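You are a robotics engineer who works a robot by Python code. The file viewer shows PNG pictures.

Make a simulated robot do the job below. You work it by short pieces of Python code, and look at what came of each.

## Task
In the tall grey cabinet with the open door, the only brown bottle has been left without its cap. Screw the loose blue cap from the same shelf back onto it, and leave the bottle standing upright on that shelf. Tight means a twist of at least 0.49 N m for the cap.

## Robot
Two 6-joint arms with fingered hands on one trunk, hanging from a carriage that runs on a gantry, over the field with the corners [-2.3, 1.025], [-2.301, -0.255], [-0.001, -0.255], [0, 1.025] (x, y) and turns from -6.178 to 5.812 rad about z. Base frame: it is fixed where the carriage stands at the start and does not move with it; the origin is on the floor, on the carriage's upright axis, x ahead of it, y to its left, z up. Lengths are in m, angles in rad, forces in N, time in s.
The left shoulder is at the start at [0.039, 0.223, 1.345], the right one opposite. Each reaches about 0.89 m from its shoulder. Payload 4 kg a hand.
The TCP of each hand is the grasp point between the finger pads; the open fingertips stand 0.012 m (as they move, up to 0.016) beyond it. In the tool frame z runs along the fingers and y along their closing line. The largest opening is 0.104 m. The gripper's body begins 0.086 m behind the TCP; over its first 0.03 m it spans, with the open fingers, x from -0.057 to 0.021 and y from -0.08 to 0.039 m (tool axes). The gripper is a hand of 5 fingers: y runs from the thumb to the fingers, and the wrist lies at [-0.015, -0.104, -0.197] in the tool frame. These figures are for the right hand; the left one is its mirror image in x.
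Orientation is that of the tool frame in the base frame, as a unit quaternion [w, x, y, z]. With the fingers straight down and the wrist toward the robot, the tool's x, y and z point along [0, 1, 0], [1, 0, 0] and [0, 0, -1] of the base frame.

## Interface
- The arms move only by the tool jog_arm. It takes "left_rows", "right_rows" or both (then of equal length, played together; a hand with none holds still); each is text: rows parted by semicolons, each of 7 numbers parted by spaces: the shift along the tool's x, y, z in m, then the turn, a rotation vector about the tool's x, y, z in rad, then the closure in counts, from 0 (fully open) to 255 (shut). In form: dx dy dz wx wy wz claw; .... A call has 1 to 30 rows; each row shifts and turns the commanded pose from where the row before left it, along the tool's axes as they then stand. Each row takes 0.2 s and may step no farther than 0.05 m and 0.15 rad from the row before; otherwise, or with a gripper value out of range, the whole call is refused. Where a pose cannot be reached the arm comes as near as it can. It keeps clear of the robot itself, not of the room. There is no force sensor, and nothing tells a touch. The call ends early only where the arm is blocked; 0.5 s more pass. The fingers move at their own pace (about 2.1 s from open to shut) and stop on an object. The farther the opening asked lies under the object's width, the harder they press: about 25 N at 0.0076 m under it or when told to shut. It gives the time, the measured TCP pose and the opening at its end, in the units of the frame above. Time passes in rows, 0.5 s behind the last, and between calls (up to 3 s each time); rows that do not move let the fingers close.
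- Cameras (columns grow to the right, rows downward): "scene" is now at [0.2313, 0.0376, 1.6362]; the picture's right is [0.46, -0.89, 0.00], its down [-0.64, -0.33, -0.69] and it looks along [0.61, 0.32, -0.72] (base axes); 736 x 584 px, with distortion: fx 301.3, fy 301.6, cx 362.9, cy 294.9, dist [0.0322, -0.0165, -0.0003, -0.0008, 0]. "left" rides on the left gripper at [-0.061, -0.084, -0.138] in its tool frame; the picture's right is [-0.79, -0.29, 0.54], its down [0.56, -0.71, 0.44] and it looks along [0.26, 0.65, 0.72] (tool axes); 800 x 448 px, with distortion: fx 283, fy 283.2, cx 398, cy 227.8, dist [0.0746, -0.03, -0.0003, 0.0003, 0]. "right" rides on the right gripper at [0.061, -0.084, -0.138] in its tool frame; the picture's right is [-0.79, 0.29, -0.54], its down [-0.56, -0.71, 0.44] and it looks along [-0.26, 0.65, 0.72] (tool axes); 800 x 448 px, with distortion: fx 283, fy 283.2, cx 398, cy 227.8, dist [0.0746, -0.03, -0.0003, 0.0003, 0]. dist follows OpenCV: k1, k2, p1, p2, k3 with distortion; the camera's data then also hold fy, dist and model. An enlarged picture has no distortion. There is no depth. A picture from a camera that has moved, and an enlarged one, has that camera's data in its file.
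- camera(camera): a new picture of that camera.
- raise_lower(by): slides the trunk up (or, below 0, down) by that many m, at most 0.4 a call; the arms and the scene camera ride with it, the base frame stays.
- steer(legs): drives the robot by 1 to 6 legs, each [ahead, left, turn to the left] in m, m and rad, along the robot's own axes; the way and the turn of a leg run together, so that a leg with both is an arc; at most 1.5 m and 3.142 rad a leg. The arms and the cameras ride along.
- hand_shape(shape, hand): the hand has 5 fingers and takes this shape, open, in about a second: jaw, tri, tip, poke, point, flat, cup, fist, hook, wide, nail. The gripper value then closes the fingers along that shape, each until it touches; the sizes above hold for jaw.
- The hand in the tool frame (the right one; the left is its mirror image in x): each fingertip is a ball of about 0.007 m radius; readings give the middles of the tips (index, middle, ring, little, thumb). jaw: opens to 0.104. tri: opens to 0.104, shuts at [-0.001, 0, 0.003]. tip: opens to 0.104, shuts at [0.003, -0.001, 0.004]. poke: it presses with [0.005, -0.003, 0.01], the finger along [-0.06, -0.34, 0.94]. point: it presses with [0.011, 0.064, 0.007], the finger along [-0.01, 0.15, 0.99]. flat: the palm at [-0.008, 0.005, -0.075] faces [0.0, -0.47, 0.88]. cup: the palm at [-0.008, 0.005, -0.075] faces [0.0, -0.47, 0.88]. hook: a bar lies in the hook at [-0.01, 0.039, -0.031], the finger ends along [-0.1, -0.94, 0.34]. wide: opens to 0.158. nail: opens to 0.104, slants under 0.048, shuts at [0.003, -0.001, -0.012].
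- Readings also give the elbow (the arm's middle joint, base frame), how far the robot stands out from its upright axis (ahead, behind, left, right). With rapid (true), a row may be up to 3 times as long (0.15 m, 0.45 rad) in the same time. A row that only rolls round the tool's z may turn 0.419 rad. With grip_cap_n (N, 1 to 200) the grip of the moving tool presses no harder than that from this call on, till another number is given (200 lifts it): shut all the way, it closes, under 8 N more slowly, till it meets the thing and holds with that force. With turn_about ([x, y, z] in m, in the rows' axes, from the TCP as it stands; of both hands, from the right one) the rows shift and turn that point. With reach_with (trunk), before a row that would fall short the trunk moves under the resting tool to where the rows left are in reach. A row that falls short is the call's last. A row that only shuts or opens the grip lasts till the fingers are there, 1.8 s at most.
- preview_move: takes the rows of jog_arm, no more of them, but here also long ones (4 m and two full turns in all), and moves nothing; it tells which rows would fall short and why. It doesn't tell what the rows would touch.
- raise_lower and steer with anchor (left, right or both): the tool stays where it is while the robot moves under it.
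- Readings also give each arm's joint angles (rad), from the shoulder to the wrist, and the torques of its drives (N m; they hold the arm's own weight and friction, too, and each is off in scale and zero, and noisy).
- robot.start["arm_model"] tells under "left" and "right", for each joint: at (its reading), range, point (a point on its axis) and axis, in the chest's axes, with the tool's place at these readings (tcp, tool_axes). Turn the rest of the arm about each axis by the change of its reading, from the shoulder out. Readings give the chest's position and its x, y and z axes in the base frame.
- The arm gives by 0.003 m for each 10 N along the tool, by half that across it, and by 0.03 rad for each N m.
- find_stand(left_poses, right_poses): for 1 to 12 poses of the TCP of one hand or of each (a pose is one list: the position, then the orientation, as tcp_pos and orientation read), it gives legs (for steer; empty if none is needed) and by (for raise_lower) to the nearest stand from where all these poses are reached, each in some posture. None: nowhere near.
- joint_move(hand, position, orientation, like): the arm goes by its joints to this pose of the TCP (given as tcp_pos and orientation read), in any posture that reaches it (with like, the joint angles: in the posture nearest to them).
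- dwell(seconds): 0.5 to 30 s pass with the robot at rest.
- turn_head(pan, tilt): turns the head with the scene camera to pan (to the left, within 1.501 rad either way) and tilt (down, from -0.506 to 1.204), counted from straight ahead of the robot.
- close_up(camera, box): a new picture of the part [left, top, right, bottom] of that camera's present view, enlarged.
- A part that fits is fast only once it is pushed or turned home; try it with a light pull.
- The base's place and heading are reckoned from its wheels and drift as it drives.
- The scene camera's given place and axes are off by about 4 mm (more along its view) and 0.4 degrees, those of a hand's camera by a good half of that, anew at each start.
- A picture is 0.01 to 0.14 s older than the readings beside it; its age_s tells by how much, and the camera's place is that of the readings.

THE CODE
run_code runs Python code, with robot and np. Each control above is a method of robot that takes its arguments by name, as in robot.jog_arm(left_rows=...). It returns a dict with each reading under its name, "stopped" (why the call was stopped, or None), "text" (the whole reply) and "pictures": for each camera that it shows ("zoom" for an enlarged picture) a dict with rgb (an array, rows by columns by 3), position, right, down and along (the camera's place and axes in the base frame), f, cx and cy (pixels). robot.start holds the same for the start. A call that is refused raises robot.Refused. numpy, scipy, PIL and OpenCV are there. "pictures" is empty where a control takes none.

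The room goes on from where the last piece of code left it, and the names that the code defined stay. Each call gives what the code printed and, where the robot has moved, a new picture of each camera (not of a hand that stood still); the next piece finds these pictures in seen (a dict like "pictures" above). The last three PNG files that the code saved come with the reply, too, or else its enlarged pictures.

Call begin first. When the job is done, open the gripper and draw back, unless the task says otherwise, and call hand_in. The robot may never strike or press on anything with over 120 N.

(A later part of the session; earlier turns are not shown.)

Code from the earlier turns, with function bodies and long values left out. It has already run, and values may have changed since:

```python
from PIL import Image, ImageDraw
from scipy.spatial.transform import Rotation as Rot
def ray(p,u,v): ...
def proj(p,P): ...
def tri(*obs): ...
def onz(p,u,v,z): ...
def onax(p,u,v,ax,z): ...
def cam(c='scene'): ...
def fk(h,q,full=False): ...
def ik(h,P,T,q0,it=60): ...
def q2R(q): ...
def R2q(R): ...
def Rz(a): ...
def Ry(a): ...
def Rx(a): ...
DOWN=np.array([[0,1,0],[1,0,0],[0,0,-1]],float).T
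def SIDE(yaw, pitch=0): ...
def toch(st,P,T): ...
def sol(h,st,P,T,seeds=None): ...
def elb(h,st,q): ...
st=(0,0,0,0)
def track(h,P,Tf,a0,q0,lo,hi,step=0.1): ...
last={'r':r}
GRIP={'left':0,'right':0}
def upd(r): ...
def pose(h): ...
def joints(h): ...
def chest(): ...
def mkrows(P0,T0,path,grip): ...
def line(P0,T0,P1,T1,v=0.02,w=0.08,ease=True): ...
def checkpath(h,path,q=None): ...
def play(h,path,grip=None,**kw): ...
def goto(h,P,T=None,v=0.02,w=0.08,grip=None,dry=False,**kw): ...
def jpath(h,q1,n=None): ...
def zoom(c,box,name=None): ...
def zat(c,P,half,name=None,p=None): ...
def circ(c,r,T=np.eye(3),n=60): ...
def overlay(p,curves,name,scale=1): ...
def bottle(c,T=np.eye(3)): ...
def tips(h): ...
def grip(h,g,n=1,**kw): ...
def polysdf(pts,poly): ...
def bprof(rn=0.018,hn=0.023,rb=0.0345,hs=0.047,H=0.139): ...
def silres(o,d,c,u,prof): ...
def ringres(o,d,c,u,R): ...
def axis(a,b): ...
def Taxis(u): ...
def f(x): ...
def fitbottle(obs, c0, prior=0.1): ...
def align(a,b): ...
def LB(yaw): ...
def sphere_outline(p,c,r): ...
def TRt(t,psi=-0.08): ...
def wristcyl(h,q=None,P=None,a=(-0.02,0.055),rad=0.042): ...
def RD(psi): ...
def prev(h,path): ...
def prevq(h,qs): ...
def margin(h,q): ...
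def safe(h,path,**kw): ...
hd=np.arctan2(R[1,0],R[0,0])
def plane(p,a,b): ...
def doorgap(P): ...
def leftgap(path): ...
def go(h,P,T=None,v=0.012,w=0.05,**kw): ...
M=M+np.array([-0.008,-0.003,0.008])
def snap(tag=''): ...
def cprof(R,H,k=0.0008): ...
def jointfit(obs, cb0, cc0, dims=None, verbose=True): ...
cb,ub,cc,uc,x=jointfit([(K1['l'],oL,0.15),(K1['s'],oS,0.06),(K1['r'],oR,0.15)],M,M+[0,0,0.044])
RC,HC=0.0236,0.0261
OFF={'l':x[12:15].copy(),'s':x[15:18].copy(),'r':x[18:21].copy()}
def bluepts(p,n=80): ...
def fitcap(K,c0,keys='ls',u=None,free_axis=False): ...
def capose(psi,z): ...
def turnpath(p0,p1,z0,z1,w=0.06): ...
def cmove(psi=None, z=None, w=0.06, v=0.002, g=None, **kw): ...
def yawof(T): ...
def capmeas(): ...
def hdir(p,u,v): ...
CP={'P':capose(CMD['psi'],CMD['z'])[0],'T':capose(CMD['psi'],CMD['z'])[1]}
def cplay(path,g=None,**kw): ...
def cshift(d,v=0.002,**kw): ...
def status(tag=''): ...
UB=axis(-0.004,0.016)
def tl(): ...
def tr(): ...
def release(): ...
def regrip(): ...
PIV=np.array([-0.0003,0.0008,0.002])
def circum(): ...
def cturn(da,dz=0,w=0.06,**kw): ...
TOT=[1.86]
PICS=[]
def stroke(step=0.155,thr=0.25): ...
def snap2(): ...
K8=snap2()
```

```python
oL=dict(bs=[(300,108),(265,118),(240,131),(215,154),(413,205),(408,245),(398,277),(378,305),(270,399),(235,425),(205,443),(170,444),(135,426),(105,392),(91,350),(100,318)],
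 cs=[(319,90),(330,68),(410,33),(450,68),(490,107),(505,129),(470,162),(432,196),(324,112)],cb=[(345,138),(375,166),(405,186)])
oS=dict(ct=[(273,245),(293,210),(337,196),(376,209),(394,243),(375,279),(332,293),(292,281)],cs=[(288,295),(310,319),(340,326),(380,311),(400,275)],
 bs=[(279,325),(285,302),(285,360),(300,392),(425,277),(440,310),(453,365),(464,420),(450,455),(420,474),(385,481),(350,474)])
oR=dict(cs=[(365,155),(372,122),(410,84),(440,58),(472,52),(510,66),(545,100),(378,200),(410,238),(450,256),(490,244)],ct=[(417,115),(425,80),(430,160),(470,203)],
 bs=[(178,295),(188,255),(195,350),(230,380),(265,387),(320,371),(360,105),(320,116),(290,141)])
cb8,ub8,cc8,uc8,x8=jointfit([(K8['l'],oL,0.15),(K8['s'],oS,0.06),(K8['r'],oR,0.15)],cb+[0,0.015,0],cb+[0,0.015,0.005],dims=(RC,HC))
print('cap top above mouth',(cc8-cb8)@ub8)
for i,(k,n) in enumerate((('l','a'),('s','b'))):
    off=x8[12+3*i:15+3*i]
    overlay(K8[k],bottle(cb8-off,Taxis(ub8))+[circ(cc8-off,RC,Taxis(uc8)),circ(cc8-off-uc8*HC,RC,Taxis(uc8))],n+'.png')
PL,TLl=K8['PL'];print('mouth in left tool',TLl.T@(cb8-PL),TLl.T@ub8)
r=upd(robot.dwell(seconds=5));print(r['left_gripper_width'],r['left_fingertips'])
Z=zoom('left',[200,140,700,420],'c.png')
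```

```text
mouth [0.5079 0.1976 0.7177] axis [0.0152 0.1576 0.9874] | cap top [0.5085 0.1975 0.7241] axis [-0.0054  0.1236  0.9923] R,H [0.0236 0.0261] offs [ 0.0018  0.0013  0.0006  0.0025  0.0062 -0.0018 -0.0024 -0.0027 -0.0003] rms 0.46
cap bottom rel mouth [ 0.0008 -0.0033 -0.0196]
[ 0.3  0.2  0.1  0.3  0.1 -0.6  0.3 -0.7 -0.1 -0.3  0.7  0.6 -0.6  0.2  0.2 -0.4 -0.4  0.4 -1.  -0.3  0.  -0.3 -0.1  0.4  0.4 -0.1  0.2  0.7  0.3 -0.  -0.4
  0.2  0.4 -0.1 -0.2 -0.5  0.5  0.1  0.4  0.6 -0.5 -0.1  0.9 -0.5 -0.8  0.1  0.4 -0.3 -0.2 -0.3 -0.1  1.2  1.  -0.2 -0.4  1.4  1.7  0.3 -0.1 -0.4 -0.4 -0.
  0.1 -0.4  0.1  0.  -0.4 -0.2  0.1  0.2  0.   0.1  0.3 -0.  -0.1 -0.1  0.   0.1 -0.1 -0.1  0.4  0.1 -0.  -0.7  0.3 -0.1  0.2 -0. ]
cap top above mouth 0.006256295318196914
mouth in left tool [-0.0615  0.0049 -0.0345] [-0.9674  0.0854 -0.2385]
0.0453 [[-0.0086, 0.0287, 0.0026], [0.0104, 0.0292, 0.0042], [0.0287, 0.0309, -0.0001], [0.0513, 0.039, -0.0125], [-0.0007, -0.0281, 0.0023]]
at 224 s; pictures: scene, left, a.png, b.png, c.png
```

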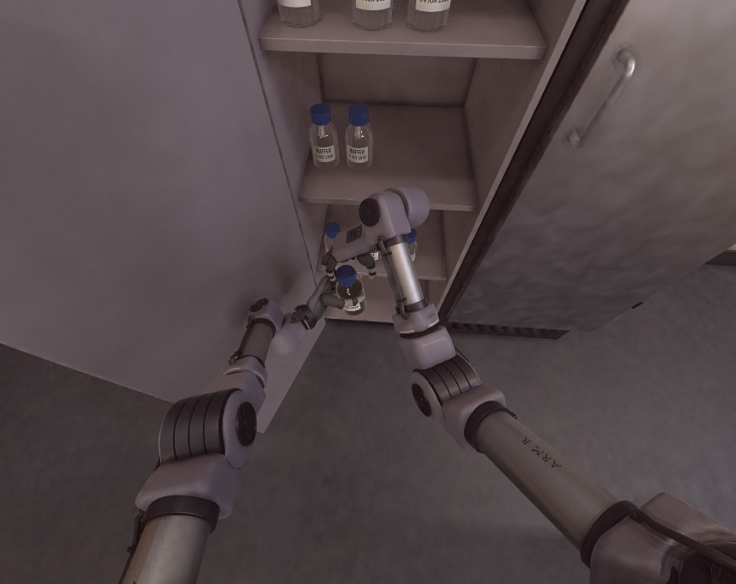

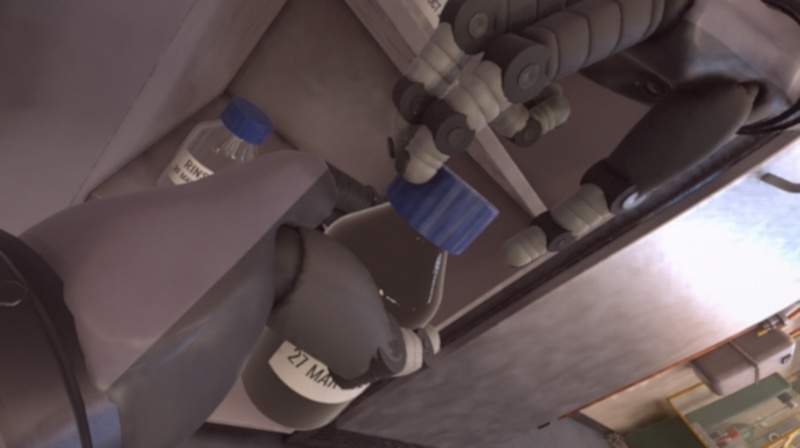

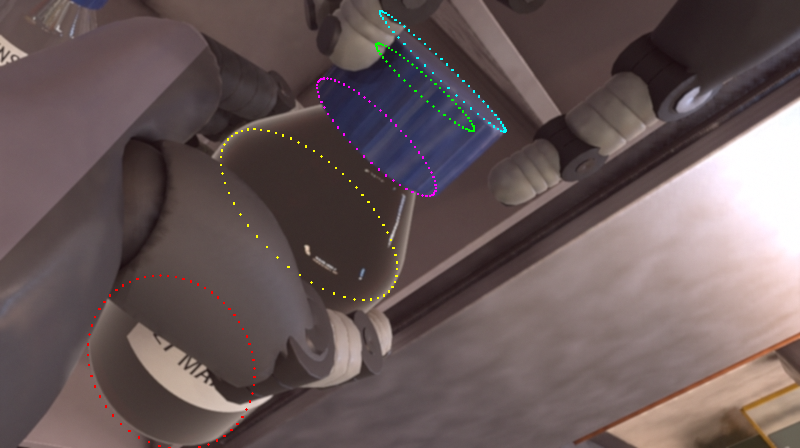

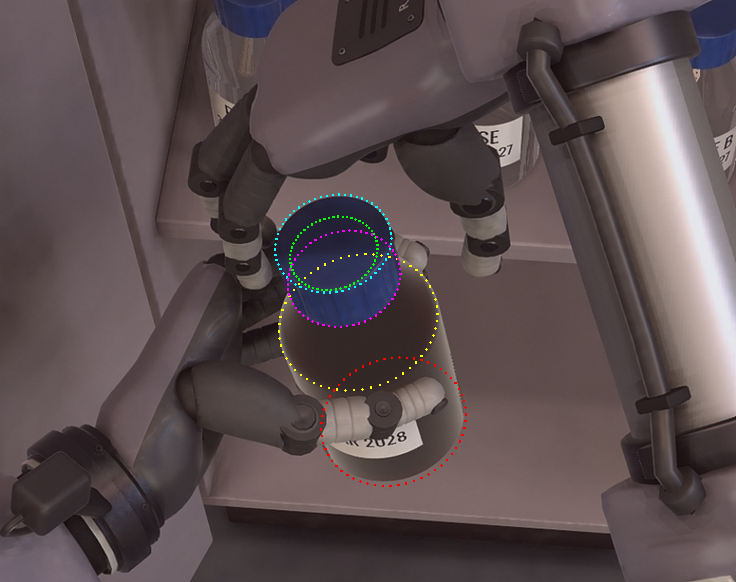

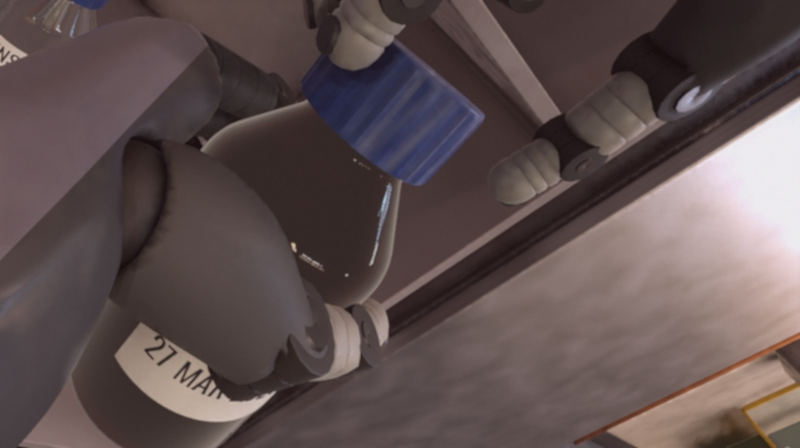

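```python
K9=dict(l=zoom('left',[340,130,620,300]),s=zat('scene',M-[0,0,0.03],62),r=zoom('right',[230,190,500,380]))
u9=axis(0.025,0.17)
c9,e=fitcap(K9,cc8+[0.002,0.005,-0.001],keys='lsr',u=u9);print('cap top',c9,e)
assert np.linalg.norm(c9-cc8)<0.02
BIAS=np.array([0.003,0.002,0.0])     # camera estimate -> right arm coordinates
def handon(c,u,psi,depth=0.0105):
    T=align(np.array([0,0,1.]),u)@RD(psi);return c+BIAS-depth*u-T@np.array([0,-0.001,0]),T
Pn,Tn=handon(c9,u9,1.17)
path=line(CP['P'],CP['T'],Pn,Tn,0.004,0.035,ease=False)
print(Pn,checkpath('right',path),len(path));pv=prev('right',path);print(pv)
if 'every row' in pv:
    GRIP['right']=list(np.linspace(75,120,len(path)).astype(int));cplay(path);GRIP['right']=120
    grip('right',255,1,grip_cap_n=8);grip('right',255,2,grip_cap_n=200);print(circum())
    UB=u9;status('gripped')
    for i in range(2):
        cshift(0.002*UB);status('pull')
K10=snap2();print(last['r']['left_fingertips'])
```

```text
cap top [0.5121 0.2009 0.7229] 0.47
[0.5148 0.2021 0.7124] (array([ 0.827 , -0.1855,  0.    ,  1.1966,  0.3061, -1.7953, -0.933 ]), np.float64(0.166), np.float64(0.0), np.float64(0.05)) 5
every row is in reach
right w 0.0403 tips [[0.0078, 0.0262, 0.0038], [-0.0102, 0.024, 0.0042], [-0.0266, -0.0073, -0.0601], [-0.0422, -0.0088, -0.0654], [0.0001, -0.0304, 0.0032]] stopped None
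right w 0.0344 tips [[0.0076, 0.025, 0.004], [-0.01, 0.023, 0.0037], [-0.0272, -0.0053, -0.064], [-0.0431, -0.0069, -0.0708], [0.0005, -0.0297, 0.0026]] stopped None
[ 0.0018 -0.0021]
gripped psi 1.17 z 0.7124 Rerr [0.3 2.1 1.6] [-0.    -0.011  0.001] L [-1.2  0.6 -1.5] [0.001 0.003 0.001] w 0.0344 0.0446
     tR [23.49, -3.92, 8.73, -0.25, 0.66, -0.1] tL [19.08, -4.14, 6.48, 1.43, -1.09, -0.07]
pull psi 1.17 z 0.7144 Rerr [1.4 0.8 1.5] [ 0.002 -0.011  0.001] L [-1.1  0.6 -0.9] [ 0.001 -0.001  0.001] w 0.034 0.045
     tR [24.42, -4.17, 9.76, -0.03, 0.51, 0.04] tL [18.4, -3.36, 5.65, 1.04, -0.4, -0.1]
pull psi 1.17 z 0.7163 Rerr [0.4 0.2 0.5] [ 0.002 -0.011  0.001] L [-0.6 -0.3  1. ] [0.004 0.    0.   ] w 0.0342 0.0451
     tR [26.18, -5.44, 10.31, 0.13, 0.61, 0.02] tL [17.35, -3.33, 4.78, 0.72, -0.17, -0.14]
[[-0.0083, 0.028, 0.0031], [0.0094, 0.028, 0.0026], [0.0283, 0.03, 0.0007], [0.0513, 0.039, -0.0125], [-0.0007, -0.0281, 0.0023]]
at 230 s; pictures: scene, right, a.png, b.png, c.png
```

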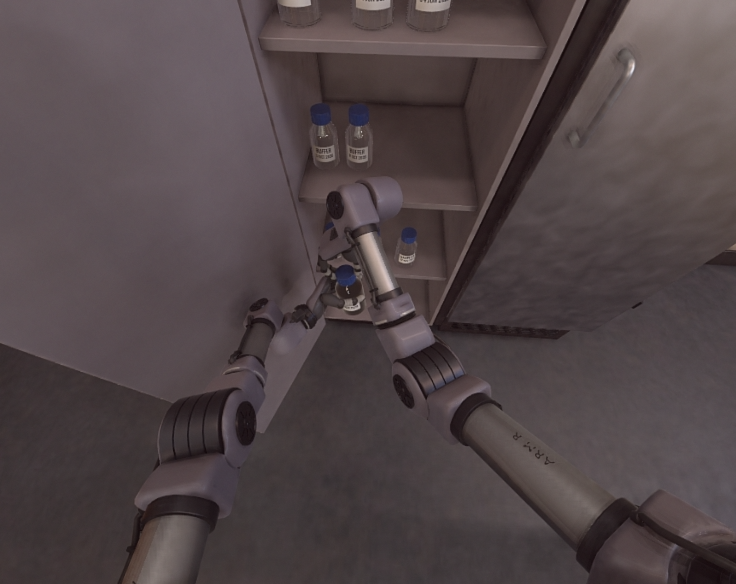

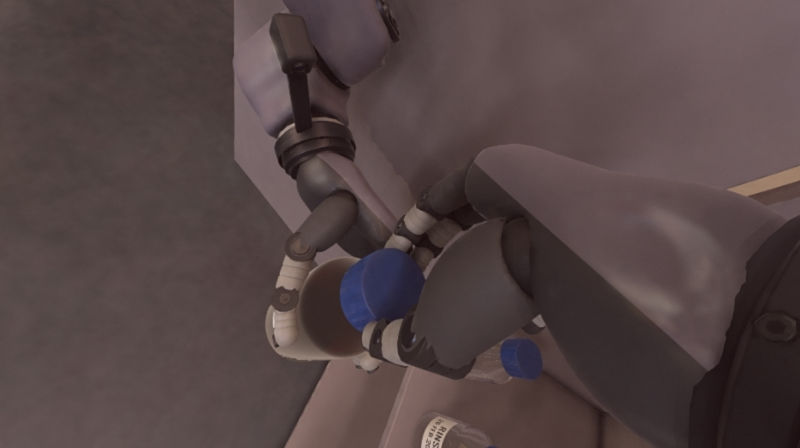

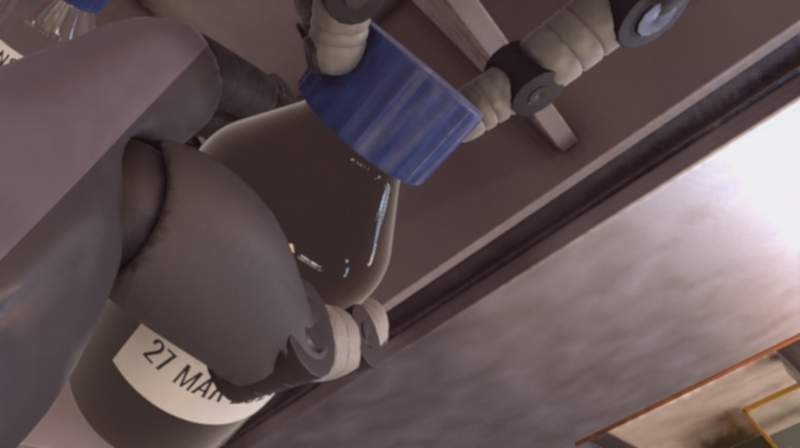

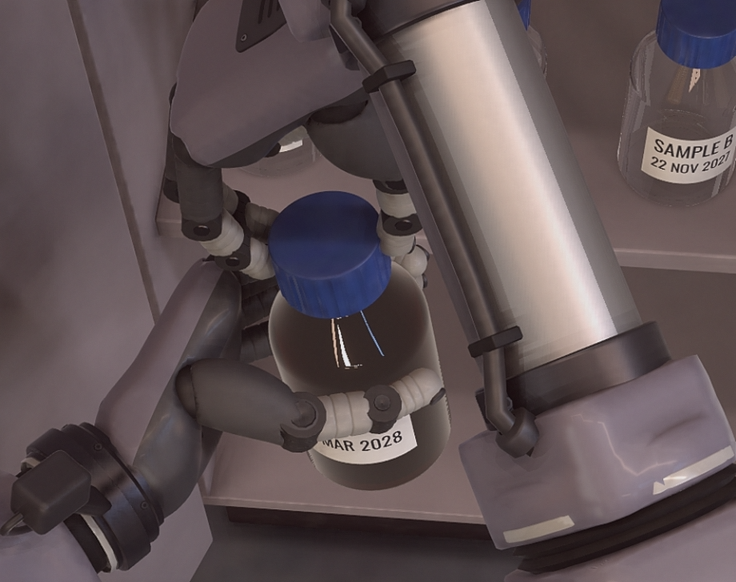

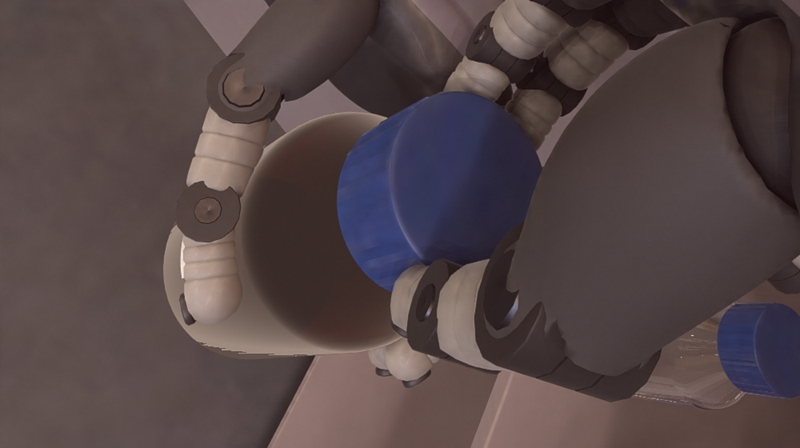

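```python
oL=dict(bs=[(285,105),(250,116),(222,128),(200,148),(399,195),(396,235),(388,270),(368,298),(270,399),(245,425),(222,446),(100,318),(82,355),(69,385),(80,415),(105,443)],
 cs=[(299,88),(305,72),(380,27),(420,60),(460,93),(482,117),(452,150),(418,186),(306,103)],cb=[(330,130),(360,156),(390,176)])
oS=dict(ct=[(268,236),(288,202),(330,191),(368,203),(386,236),(366,270),(326,282),(286,270)],cs=[(278,285),(300,311),(332,319),(370,307),(390,275)],
 bs=[(267,330),(273,300),(272,360),(285,392),(415,283),(432,315),(443,365),(451,420),(440,460),(410,482),(372,490),(335,482)])
oR=dict(cs=[(337,205),(345,160),(385,120),(420,98),(455,91),(500,103),(530,137),(345,250),(375,285)],ct=[(388,170),(400,122),(395,215),(420,255)],
 bs=[(163,265),(168,238),(170,305),(195,340),(240,354),(330,352),(350,112),(305,122),(275,143)])
cb10,ub10,cc10,uc10,x10=jointfit([(K10['l'],oL,0.15),(K10['s'],oS,0.06),(K10['r'],oR,0.15)],cb8+[0,0.003,0],cc8+[0,0.003,0],dims=(RC,HC),verbose=False)
print('cap top above mouth',(cc10-cb10)@ub10)
for i,(k,n) in enumerate((('l','a'),('s','b'),('r','c'))):
    off=x10[12+3*i:15+3*i]
    overlay(K10[k],bottle(cb10-off,Taxis(ub10))+[circ(cc10-off,RC,Taxis(uc10)),circ(cc10-off-uc10*HC,RC,Taxis(uc10))],n+'.png')
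PL,TLl=K10['PL'];m_=TLl.T@(cb10-PL);u_=TLl.T@ub10;print('mouth in left tool',m_,u_,'centre at thumb level',m_-u_*m_[0]/u_[0])
PR,TRr=K10['PR'];print('cap top in right tool',TRr.T@(cc10-BIAS*-1-PR),TRr.T@ub10)
```

```text
mouth [0.5124 0.2017 0.7161] axis [0.0992 0.1473 0.9841] | cap top [0.5127 0.201  0.7219] axis [0.0818 0.106  0.991 ] R,H [0.0236 0.0261] offs [ 0.0019  0.001   0.0007  0.0017  0.0059 -0.002  -0.0026 -0.002  -0.0004] rms 0.87
cap bottom rel mouth [-0.0018 -0.0035 -0.02  ]
cap top above mouth 0.005660983793659829
mouth in left tool [-0.0566  0.0095 -0.0384] [-0.9628  0.1674 -0.2123] centre at thumb level [ 0.     -0.0004 -0.0259]
cap top in right tool [-0.0004 -0.0009 -0.005 ] [-0.085  -0.0203 -0.9962]
at 230 s; pictures: a.png, b.png, c.png
```

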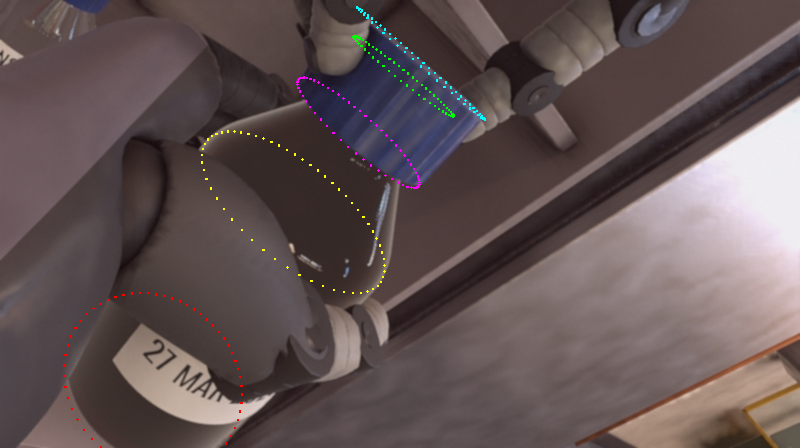

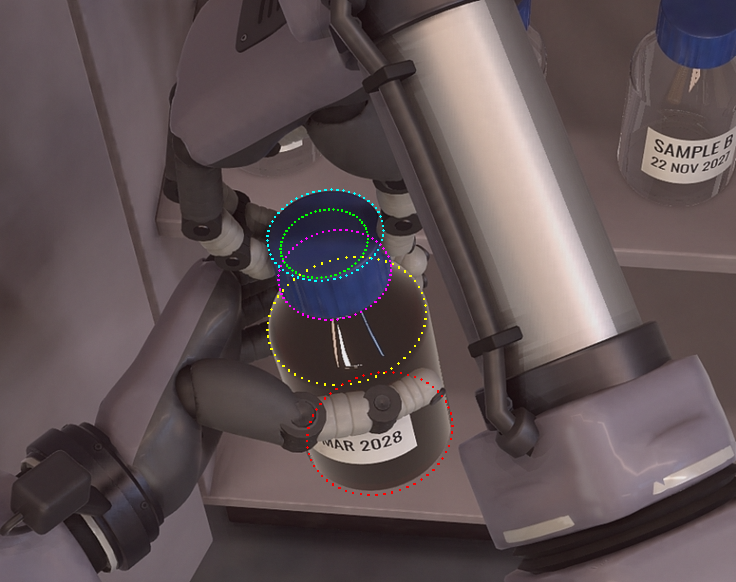

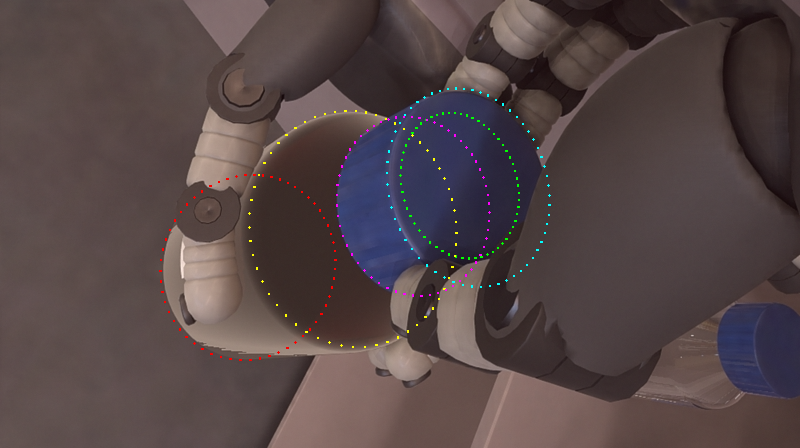

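```python
cshift(0.003*UB,v=0.001);status('pull');print(last['r']['right_fingertips'])
Zy=zoom('right',[230,210,500,400],'c.png')
cshift(-0.003*UB,v=0.001);status('eased')
C,R=chest();print('now in chest',R.T@(cb10-C))
mB=np.array([-0.067,-0.003,-0.040])
for dz in(-0.28,-0.31):
  for x_ in(0.58,0.60,0.62):
    for y in(-0.12,-0.105):
        qs=sol('right',st,[x_,y,dz-0.005],Rz(1.1)@DOWN,[[0.3,0,0,1.4,0.5,-1.3,-0.5]])
        a=track('right',[x_,y,dz-0.005],lambda a:Rz(a)@DOWN,1.1,qs[0],-2,3.2,0.05) if qs else None
        best=None
        for yaw in np.arange(-2.3,-1.2,0.05):
            T=LB(yaw);P=np.array([x_,y,dz])-T@mB
            q,e=ik('left',P,T,[0.3,0,0,1.4,1.3,-1,0])
            if e<1e-3:
                m=min(margin('left',q),(q[3]-0.66))
                if best is None or m>best[0]: best=(float(round(m,2)),float(round(yaw,2)),q.round(2))
        print(dz,x_,y,a,best)
```

```text
pull psi 1.17 z 0.7193 Rerr [ 0.8  1.6 -1.4] [ 0.002 -0.011  0.001] L [0.1 0.  1.9] [ 0.004 -0.005  0.003] w 0.0338 0.0452
     tR [28.37, -6.18, 11.14, 0.25, 0.65, 0.13] tL [15.75, -3.84, 3.72, 0.23, 0.23, -0.22]
[[0.0078, 0.0235, 0.004], [-0.0107, 0.0227, 0.0049], [-0.0272, -0.0053, -0.064], [-0.0431, -0.0069, -0.0708], [-0.001, -0.0302, 0.0034]]
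eased psi 1.17 z 0.7163 Rerr [1.  1.1 0.3] [ 0.004 -0.015  0.002] L [-0.4  0.8  1. ] [0.004 0.002 0.002] w 0.0338 0.0455
     tR [26.04, -4.83, 10.62, -0.13, 0.58, 0.03] tL [16.49, -4.12, 4.89, 0.42, -0.16, -0.06]
now in chest [ 0.6204 -0.1156 -0.3291]
-0.28 0.58 -0.12 [0.7 1.3] (0.03, -2.05, array([ 0.68, -0.27,  0.  ,  0.81,  1.33, -1.21, -0.13]))
-0.28 0.58 -0.105 [0.8 1.3] (0.08, -2.1, array([ 0.72, -0.24,  0.  ,  0.75,  1.36, -1.27, -0.16]))
-0.28 0.6 -0.12 [0.6 1.5] (0.03, -1.95, array([ 0.69, -0.27,  0.  ,  0.79,  1.34, -1.11, -0.13]))
-0.28 0.6 -0.105 [0.7 1.5] (0.07, -2.0, array([ 0.73, -0.24,  0.  ,  0.73,  1.38, -1.17, -0.16]))
-0.28 0.62 -0.12 [0.5 1.7] (0.03, -1.85, array([ 0.7 , -0.27,  0.  ,  0.76,  1.35, -1.  , -0.15]))
-0.28 0.62 -0.105 [0.6 1.7] (0.05, -1.9, array([ 0.74, -0.24,  0.  ,  0.71,  1.39, -1.07, -0.18]))
-0.31 0.58 -0.12 [0.7 1.5] (0.02, -1.95, array([ 0.64, -0.27,  0.  ,  0.78,  1.36, -1.11, -0.2 ]))
-0.31 0.58 -0.105 [0.9 1.5] (0.06, -2.0, array([ 0.68, -0.23,  0.  ,  0.72,  1.39, -1.17, -0.23]))
-0.31 0.6 -0.12 [0.6 1.6] (0.02, -1.85, array([ 0.65, -0.27,  0.  ,  0.75,  1.38, -1.  , -0.22]))
-0.31 0.6 -0.105 [0.8 1.7] (0.04, -1.9, array([ 0.69, -0.24,  0.  ,  0.7 ,  1.42, -1.07, -0.24]))
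-0.31 0.62 -0.12 [0.5 2.2] (0.03, -1.75, array([ 0.68, -0.27,  0.  ,  0.71,  1.42, -0.89, -0.25]))
-0.31 0.62 -0.105 [0.6 2.2] (0.04, -1.75, array([ 0.65, -0.25,  0.  ,  0.77,  1.41, -0.92, -0.22]))
at 232 s; pictures: scene, c.png
```

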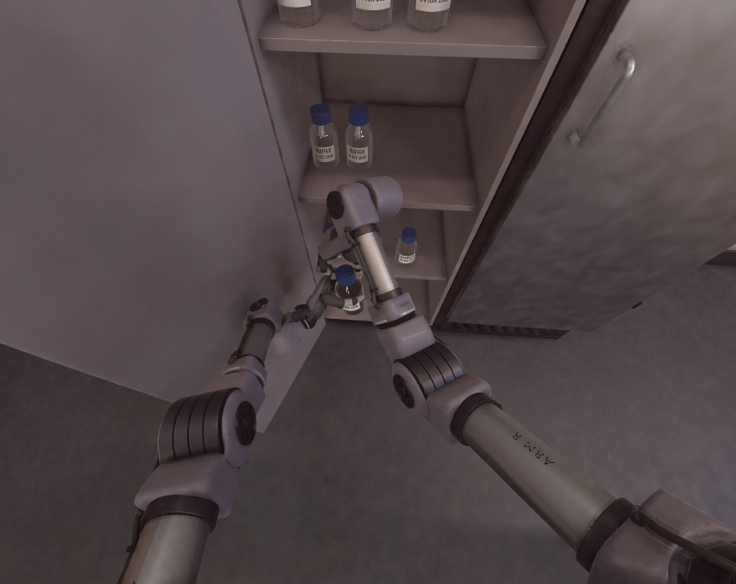

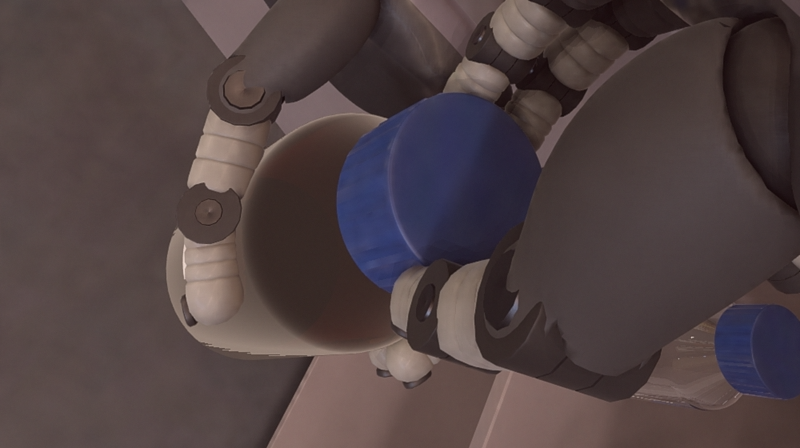

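```python
grip('left',255,2,grip_cap_n=8);status('8N')
grip('left',255,2,grip_cap_n=2);status('2N')
grip('left',60);status('ajar')
grip('left',0);upd(robot.dwell(seconds=0.5));status('open')
K11=snap2();print(last['r']['right_fingertips'])
```

```text
left w 0.0464 tips [[-0.0083, 0.0277, 0.0043], [0.0102, 0.0279, 0.004], [0.0279, 0.0299, -0.0004], [0.0512, 0.0404, -0.0118], [0.0001, -0.0321, 0.0031]] stopped None
8N psi 1.17 z 0.7163 Rerr [ 0.7  1.  -0. ] [ 0.002 -0.013  0.002] L [-0.4  0.9  1. ] [0.004 0.004 0.   ] w 0.0335 0.0464
     tR [26.64, -4.63, 10.53, -0.21, 0.93, -0.02] tL [16.95, -4.18, 4.3, 0.38, -0.43, -0.18]
left w 0.0471 tips [[-0.0077, 0.0289, 0.0041], [0.0102, 0.0279, 0.004], [0.0279, 0.0299, -0.0004], [0.0515, 0.0403, -0.012], [0.0003, -0.0337, 0.0038]] stopped None
2N psi 1.17 z 0.7163 Rerr [0.7 1.  0.2] [-0.    -0.011  0.001] L [-0.4  1.   1. ] [0.004 0.004 0.   ] w 0.0335 0.0471
     tR [27.13, -4.41, 10.42, -0.15, 1.01, 0.0] tL [16.35, -4.09, 4.74, 0.45, -0.57, -0.17]
left w 0.0802 tips [[-0.0097, 0.0469, 0.0037], [0.0103, 0.0463, 0.0038], [0.0292, 0.0477, -0.0007], [0.0536, 0.046, -0.014], [-0.0005, -0.048, 0.0033]] stopped None
ajar psi 1.17 z 0.7163 Rerr [1.1 1.3 1.2] [-0.    -0.015  0.002] L [-0.5  0.2 -0.1] [0.001 0.006 0.   ] w 0.0335 0.0802
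     tR [23.83, -4.24, 9.62, -0.14, 0.68, -0.01] tL [18.83, -4.21, 5.71, 1.06, -0.79, -0.14]
left w 0.0985 tips [[-0.0111, 0.0576, 0.0028], [0.01, 0.059, 0.0035], [0.0317, 0.0583, 0.0011], [0.0539, 0.0525, -0.0172], [-0.0005, -0.0599, 0.001]] stopped None
open psi 1.17 z 0.7163 Rerr [1.1 1.2 1.2] [-0.    -0.015  0.002] L [-0.5  0.2 -0.1] [0.001 0.006 0.   ] w 0.0331 0.0985
     tR [24.8, -4.28, 9.41, -0.19, 0.7, 0.01] tL [18.7, -4.28, 5.5, 1.09, -0.76, -0.17]
[[0.0081, 0.0247, 0.0042], [-0.0107, 0.0227, 0.0049], [-0.0272, -0.0053, -0.064], [-0.0431, -0.0069, -0.0708], [0.0, -0.0287, 0.0039]]
at 242 s; pictures: scene, left, a.png, b.png, c.png
```

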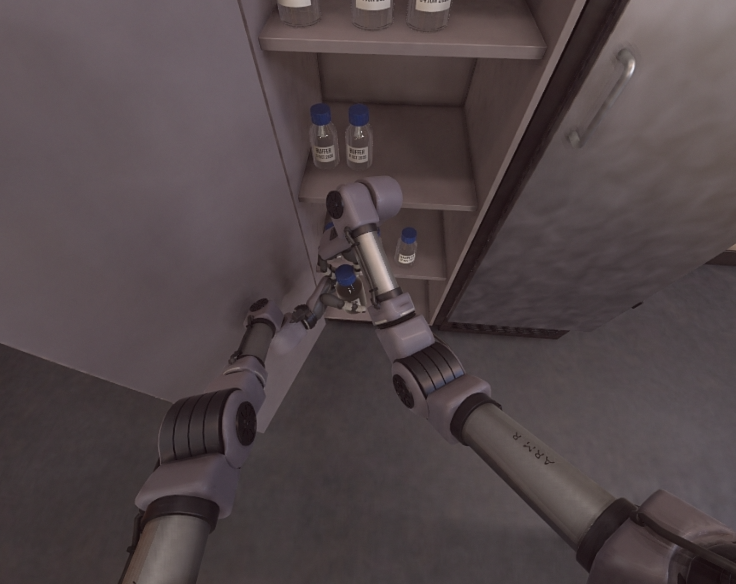

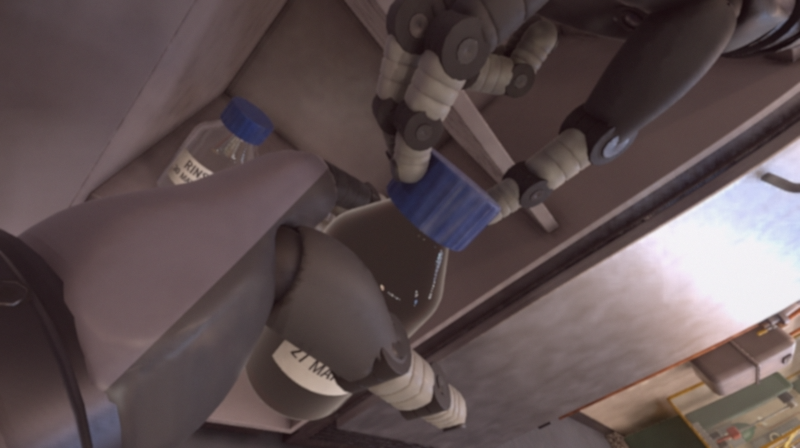

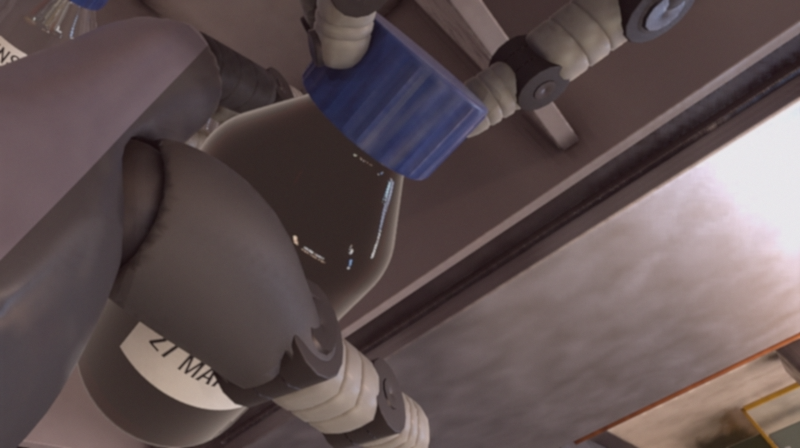

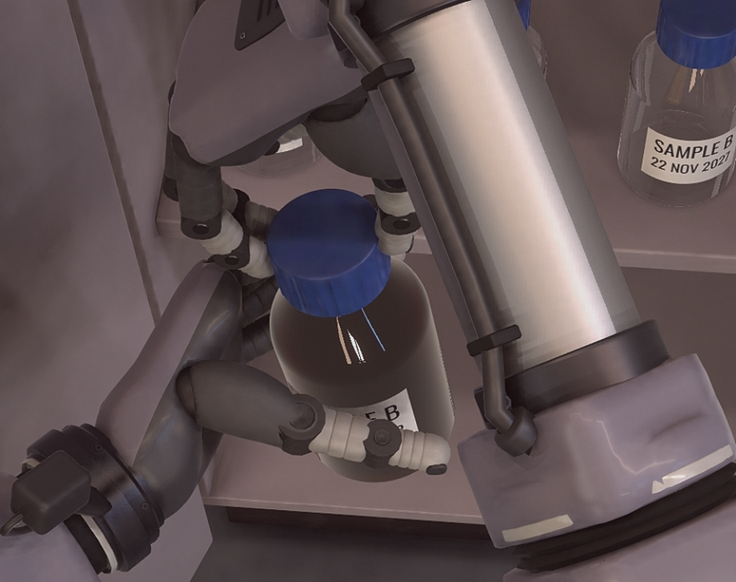

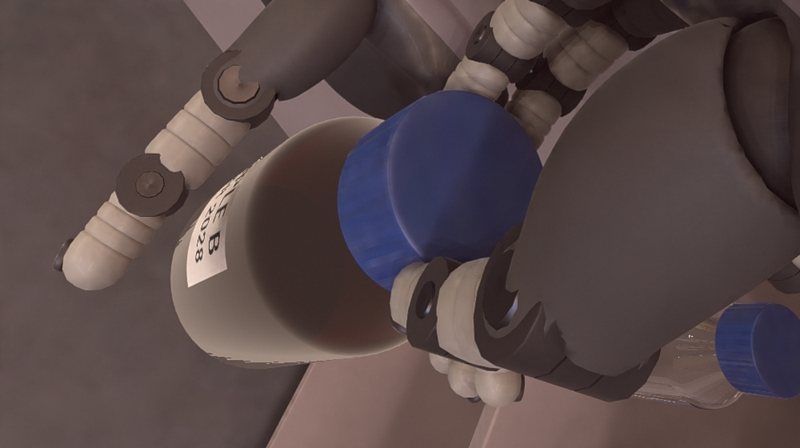

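```python
m0=np.array([0.5122,0.2020,0.7180]);u0=axis(0.06,0.16)
PL,TLl=pose('left');m1=PL+TLl@mB;print('mouth target',m1)
Q=align(u0,np.array([0,0,1.]));P0,T0=CP['P'].copy(),CP['T'].copy();path=[]
for a in np.linspace(0.1,1,10):
    Qa=Rot.from_rotvec(Rot.from_matrix(Q).as_rotvec()*a).as_matrix()
    path.append((m0+BIAS+(m1-m0)*a+Qa@(P0-m0-BIAS),Qa@T0))
pv=prev('right',path);print(pv,checkpath('right',path))
if 'every row' in pv:
    cplay(path);upd(robot.dwell(seconds=0.5));UB=np.array([0,0,1.]);status('upright')
    K12=snap2()
    overlay(K12['l'],bottle(m1-OFF['l']),'a.png');overlay(K12['s'],bottle(m1-OFF['s']),'b.png');overlay(K12['r'],bottle(m1-OFF['r']),'c.png')
```

```text
mouth target [0.5001 0.2004 0.725 ]
every row is in reach (array([ 0.7088, -0.1597,  0.    ,  1.4368,  0.426 , -1.783 , -0.9251]), np.float64(0.151), np.float64(0.0), np.float64(0.03))
upright psi 1.17 z 0.7231 Rerr [1.  1.5 1.1] [-0.004 -0.008 -0.001] L [-0.5  0.2 -0.1] [0.001 0.006 0.   ] w 0.0327 0.0985
     tR [23.42, -4.41, 9.44, 0.07, 0.89, 0.06] tL [18.68, -4.21, 5.82, 1.15, -0.74, -0.16]
at 245 s; pictures: scene, right, a.png, b.png, c.png
```

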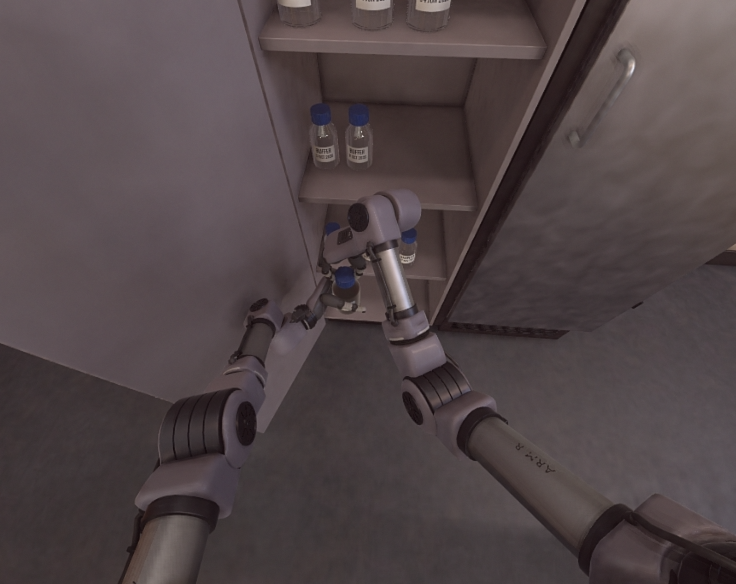

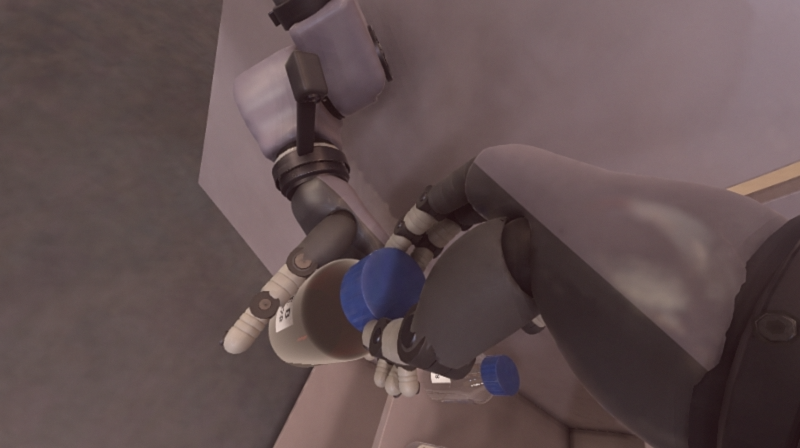

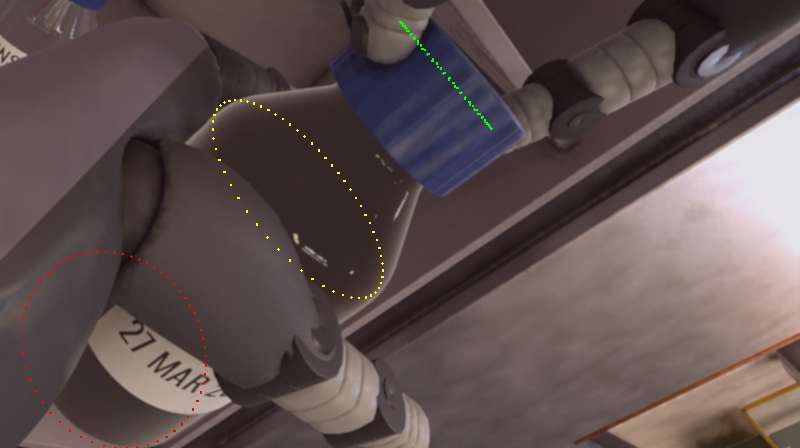

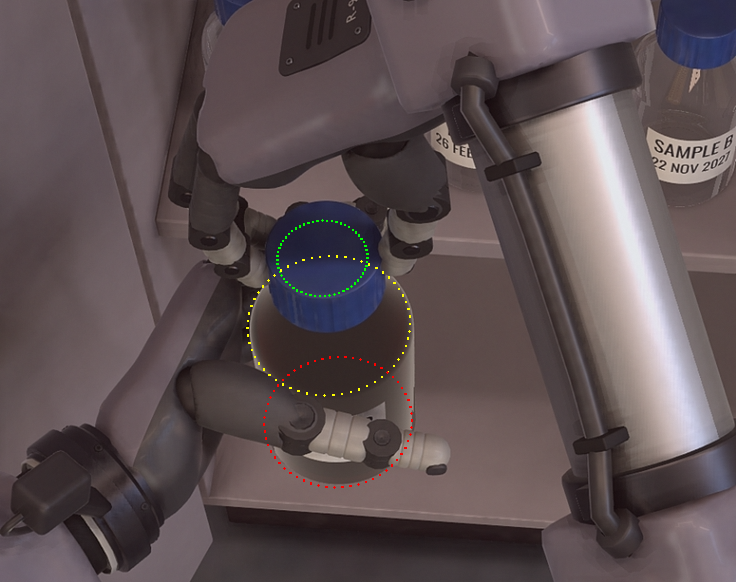

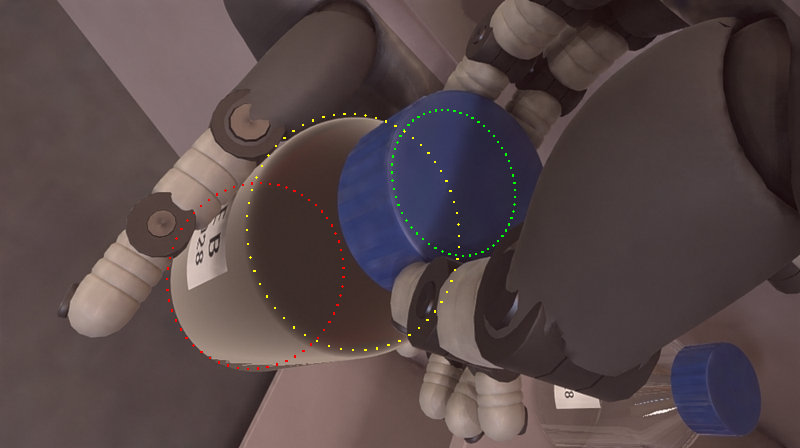

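```python
grip('left',255,3,grip_cap_n=4);status('4N')
grip('left',255,3,grip_cap_n=4);status('4N')
K13=snap2()
```

```text
left w 0.0666 tips [[-0.0092, 0.0397, 0.0041], [0.0091, 0.0402, 0.0042], [0.0303, 0.0425, -0.0001], [0.0527, 0.0447, -0.0137], [0.0005, -0.0413, 0.0026]] stopped None
4N psi 1.17 z 0.7231 Rerr [1.  1.6 1.1] [-0.004 -0.008 -0.001] L [-0.5  0.1 -0.2] [0.002 0.005 0.001] w 0.0327 0.0666
     tR [22.91, -4.11, 9.28, 0.07, 0.84, 0.03] tL [18.65, -4.16, 5.8, 1.19, -0.66, -0.12]
left w 0.0531 tips [[-0.0082, 0.0322, 0.0043], [0.0093, 0.0203, 0.0045], [0.0283, 0.0222, -0.0004], [0.0541, 0.0499, -0.0168], [0.0005, -0.0434, 0.0027]] stopped None
4N psi 1.17 z 0.7231 Rerr [1.  1.6 1.1] [-0.004 -0.008 -0.001] L [-0.5  0.2 -0.1] [0.001 0.006 0.   ] w 0.0327 0.0531
     tR [22.9, -4.35, 9.11, 0.07, 0.87, -0.01] tL [18.41, -4.32, 5.73, 1.04, -0.74, -0.13]
at 247 s; pictures: scene, left, a.png, b.png, c.png
```

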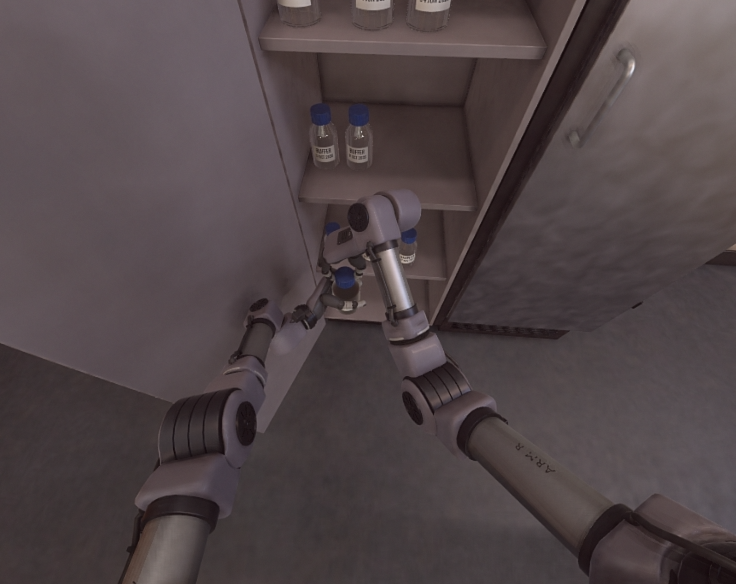

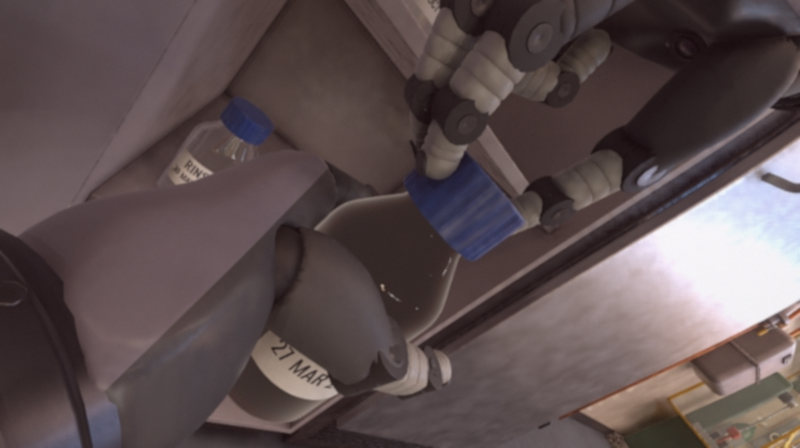

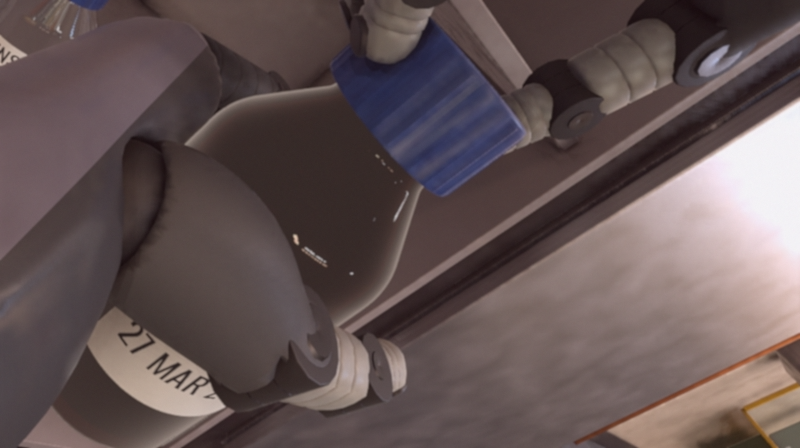

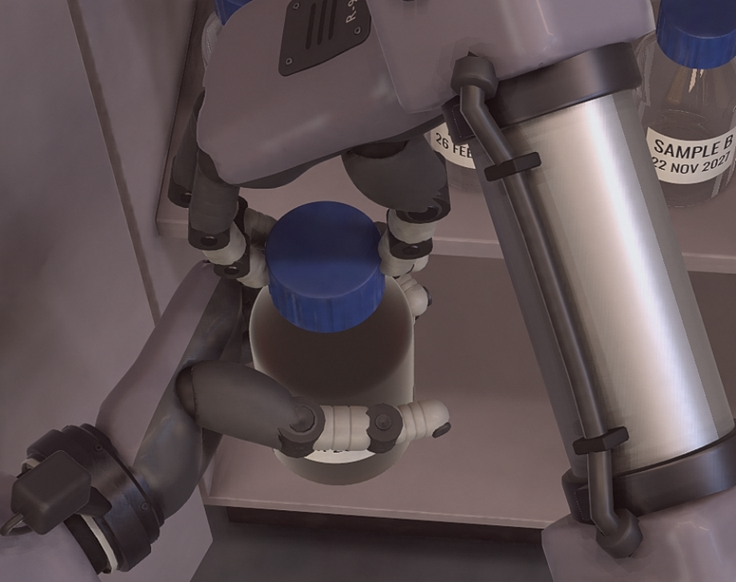

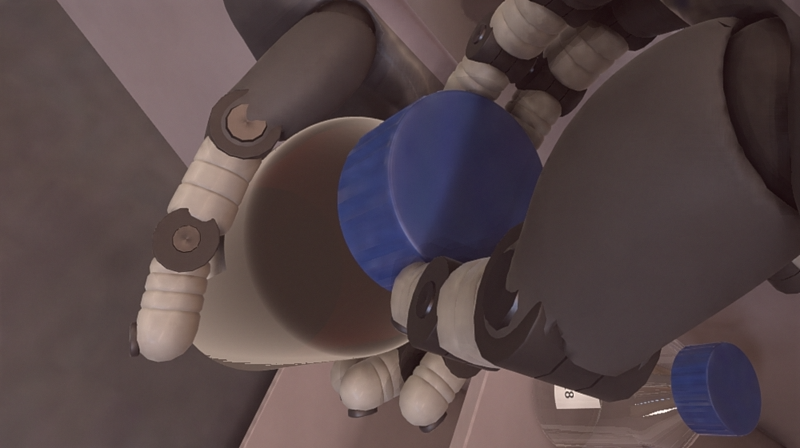

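```python
grip('left',255,3,grip_cap_n=12);status('12N')
grip('left',255,3,grip_cap_n=200);status('full')
r=upd(robot.dwell(seconds=3));status('3s');print(r['left_fingertips'])
K14=snap2()
```

```text
left w 0.0406 tips [[-0.0074, 0.0262, 0.0033], [0.01, 0.0115, 0.0041], [0.0285, 0.0206, -0.0004], [0.0529, 0.0449, -0.0129], [-0.0013, -0.0358, 0.0036]] stopped None
12N psi 1.17 z 0.7231 Rerr [1.3 1.8 1. ] [-0.004 -0.008 -0.001] L [-0.5 -0.2 -0.2] [0.005 0.003 0.001] w 0.033 0.0406
     tR [22.65, -4.33, 9.41, 0.01, 0.66, 0.02] tL [18.96, -3.67, 5.3, 1.19, -0.24, -0.05]
left w 0.0391 tips [[-0.0086, 0.023, 0.0027], [0.0096, 0.0113, 0.0036], [0.0273, 0.0179, -0.0003], [0.0518, 0.0425, -0.0129], [-0.0009, -0.0342, 0.0029]] stopped None
full psi 1.17 z 0.7231 Rerr [1.3 1.9 1. ] [-0.004 -0.008 -0.001] L [-0.4 -0.3 -0.1] [0.005 0.001 0.003] w 0.033 0.0391
     tR [22.62, -4.24, 9.67, 0.08, 0.4, 0.02] tL [18.31, -2.82, 6.1, 1.08, -0.3, 0.06]
3s psi 1.17 z 0.7231 Rerr [1.3 1.8 0.9] [-0.002 -0.01  -0.001] L [-0.6 -0.2  0. ] [0.002 0.    0.002] w 0.0327 0.0386
     tR [23.35, -3.81, 9.29, 0.06, 0.38, 0.07] tL [18.23, -2.76, 6.13, 1.17, -0.15, -0.01]
[[-0.0086, 0.023, 0.0027], [0.0096, 0.0113, 0.0036], [0.0273, 0.0179, -0.0003], [0.0521, 0.0451, -0.0141], [-0.0002, -0.0332, 0.0022]]
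at 252 s; pictures: scene, left, a.png, b.png, c.png
```

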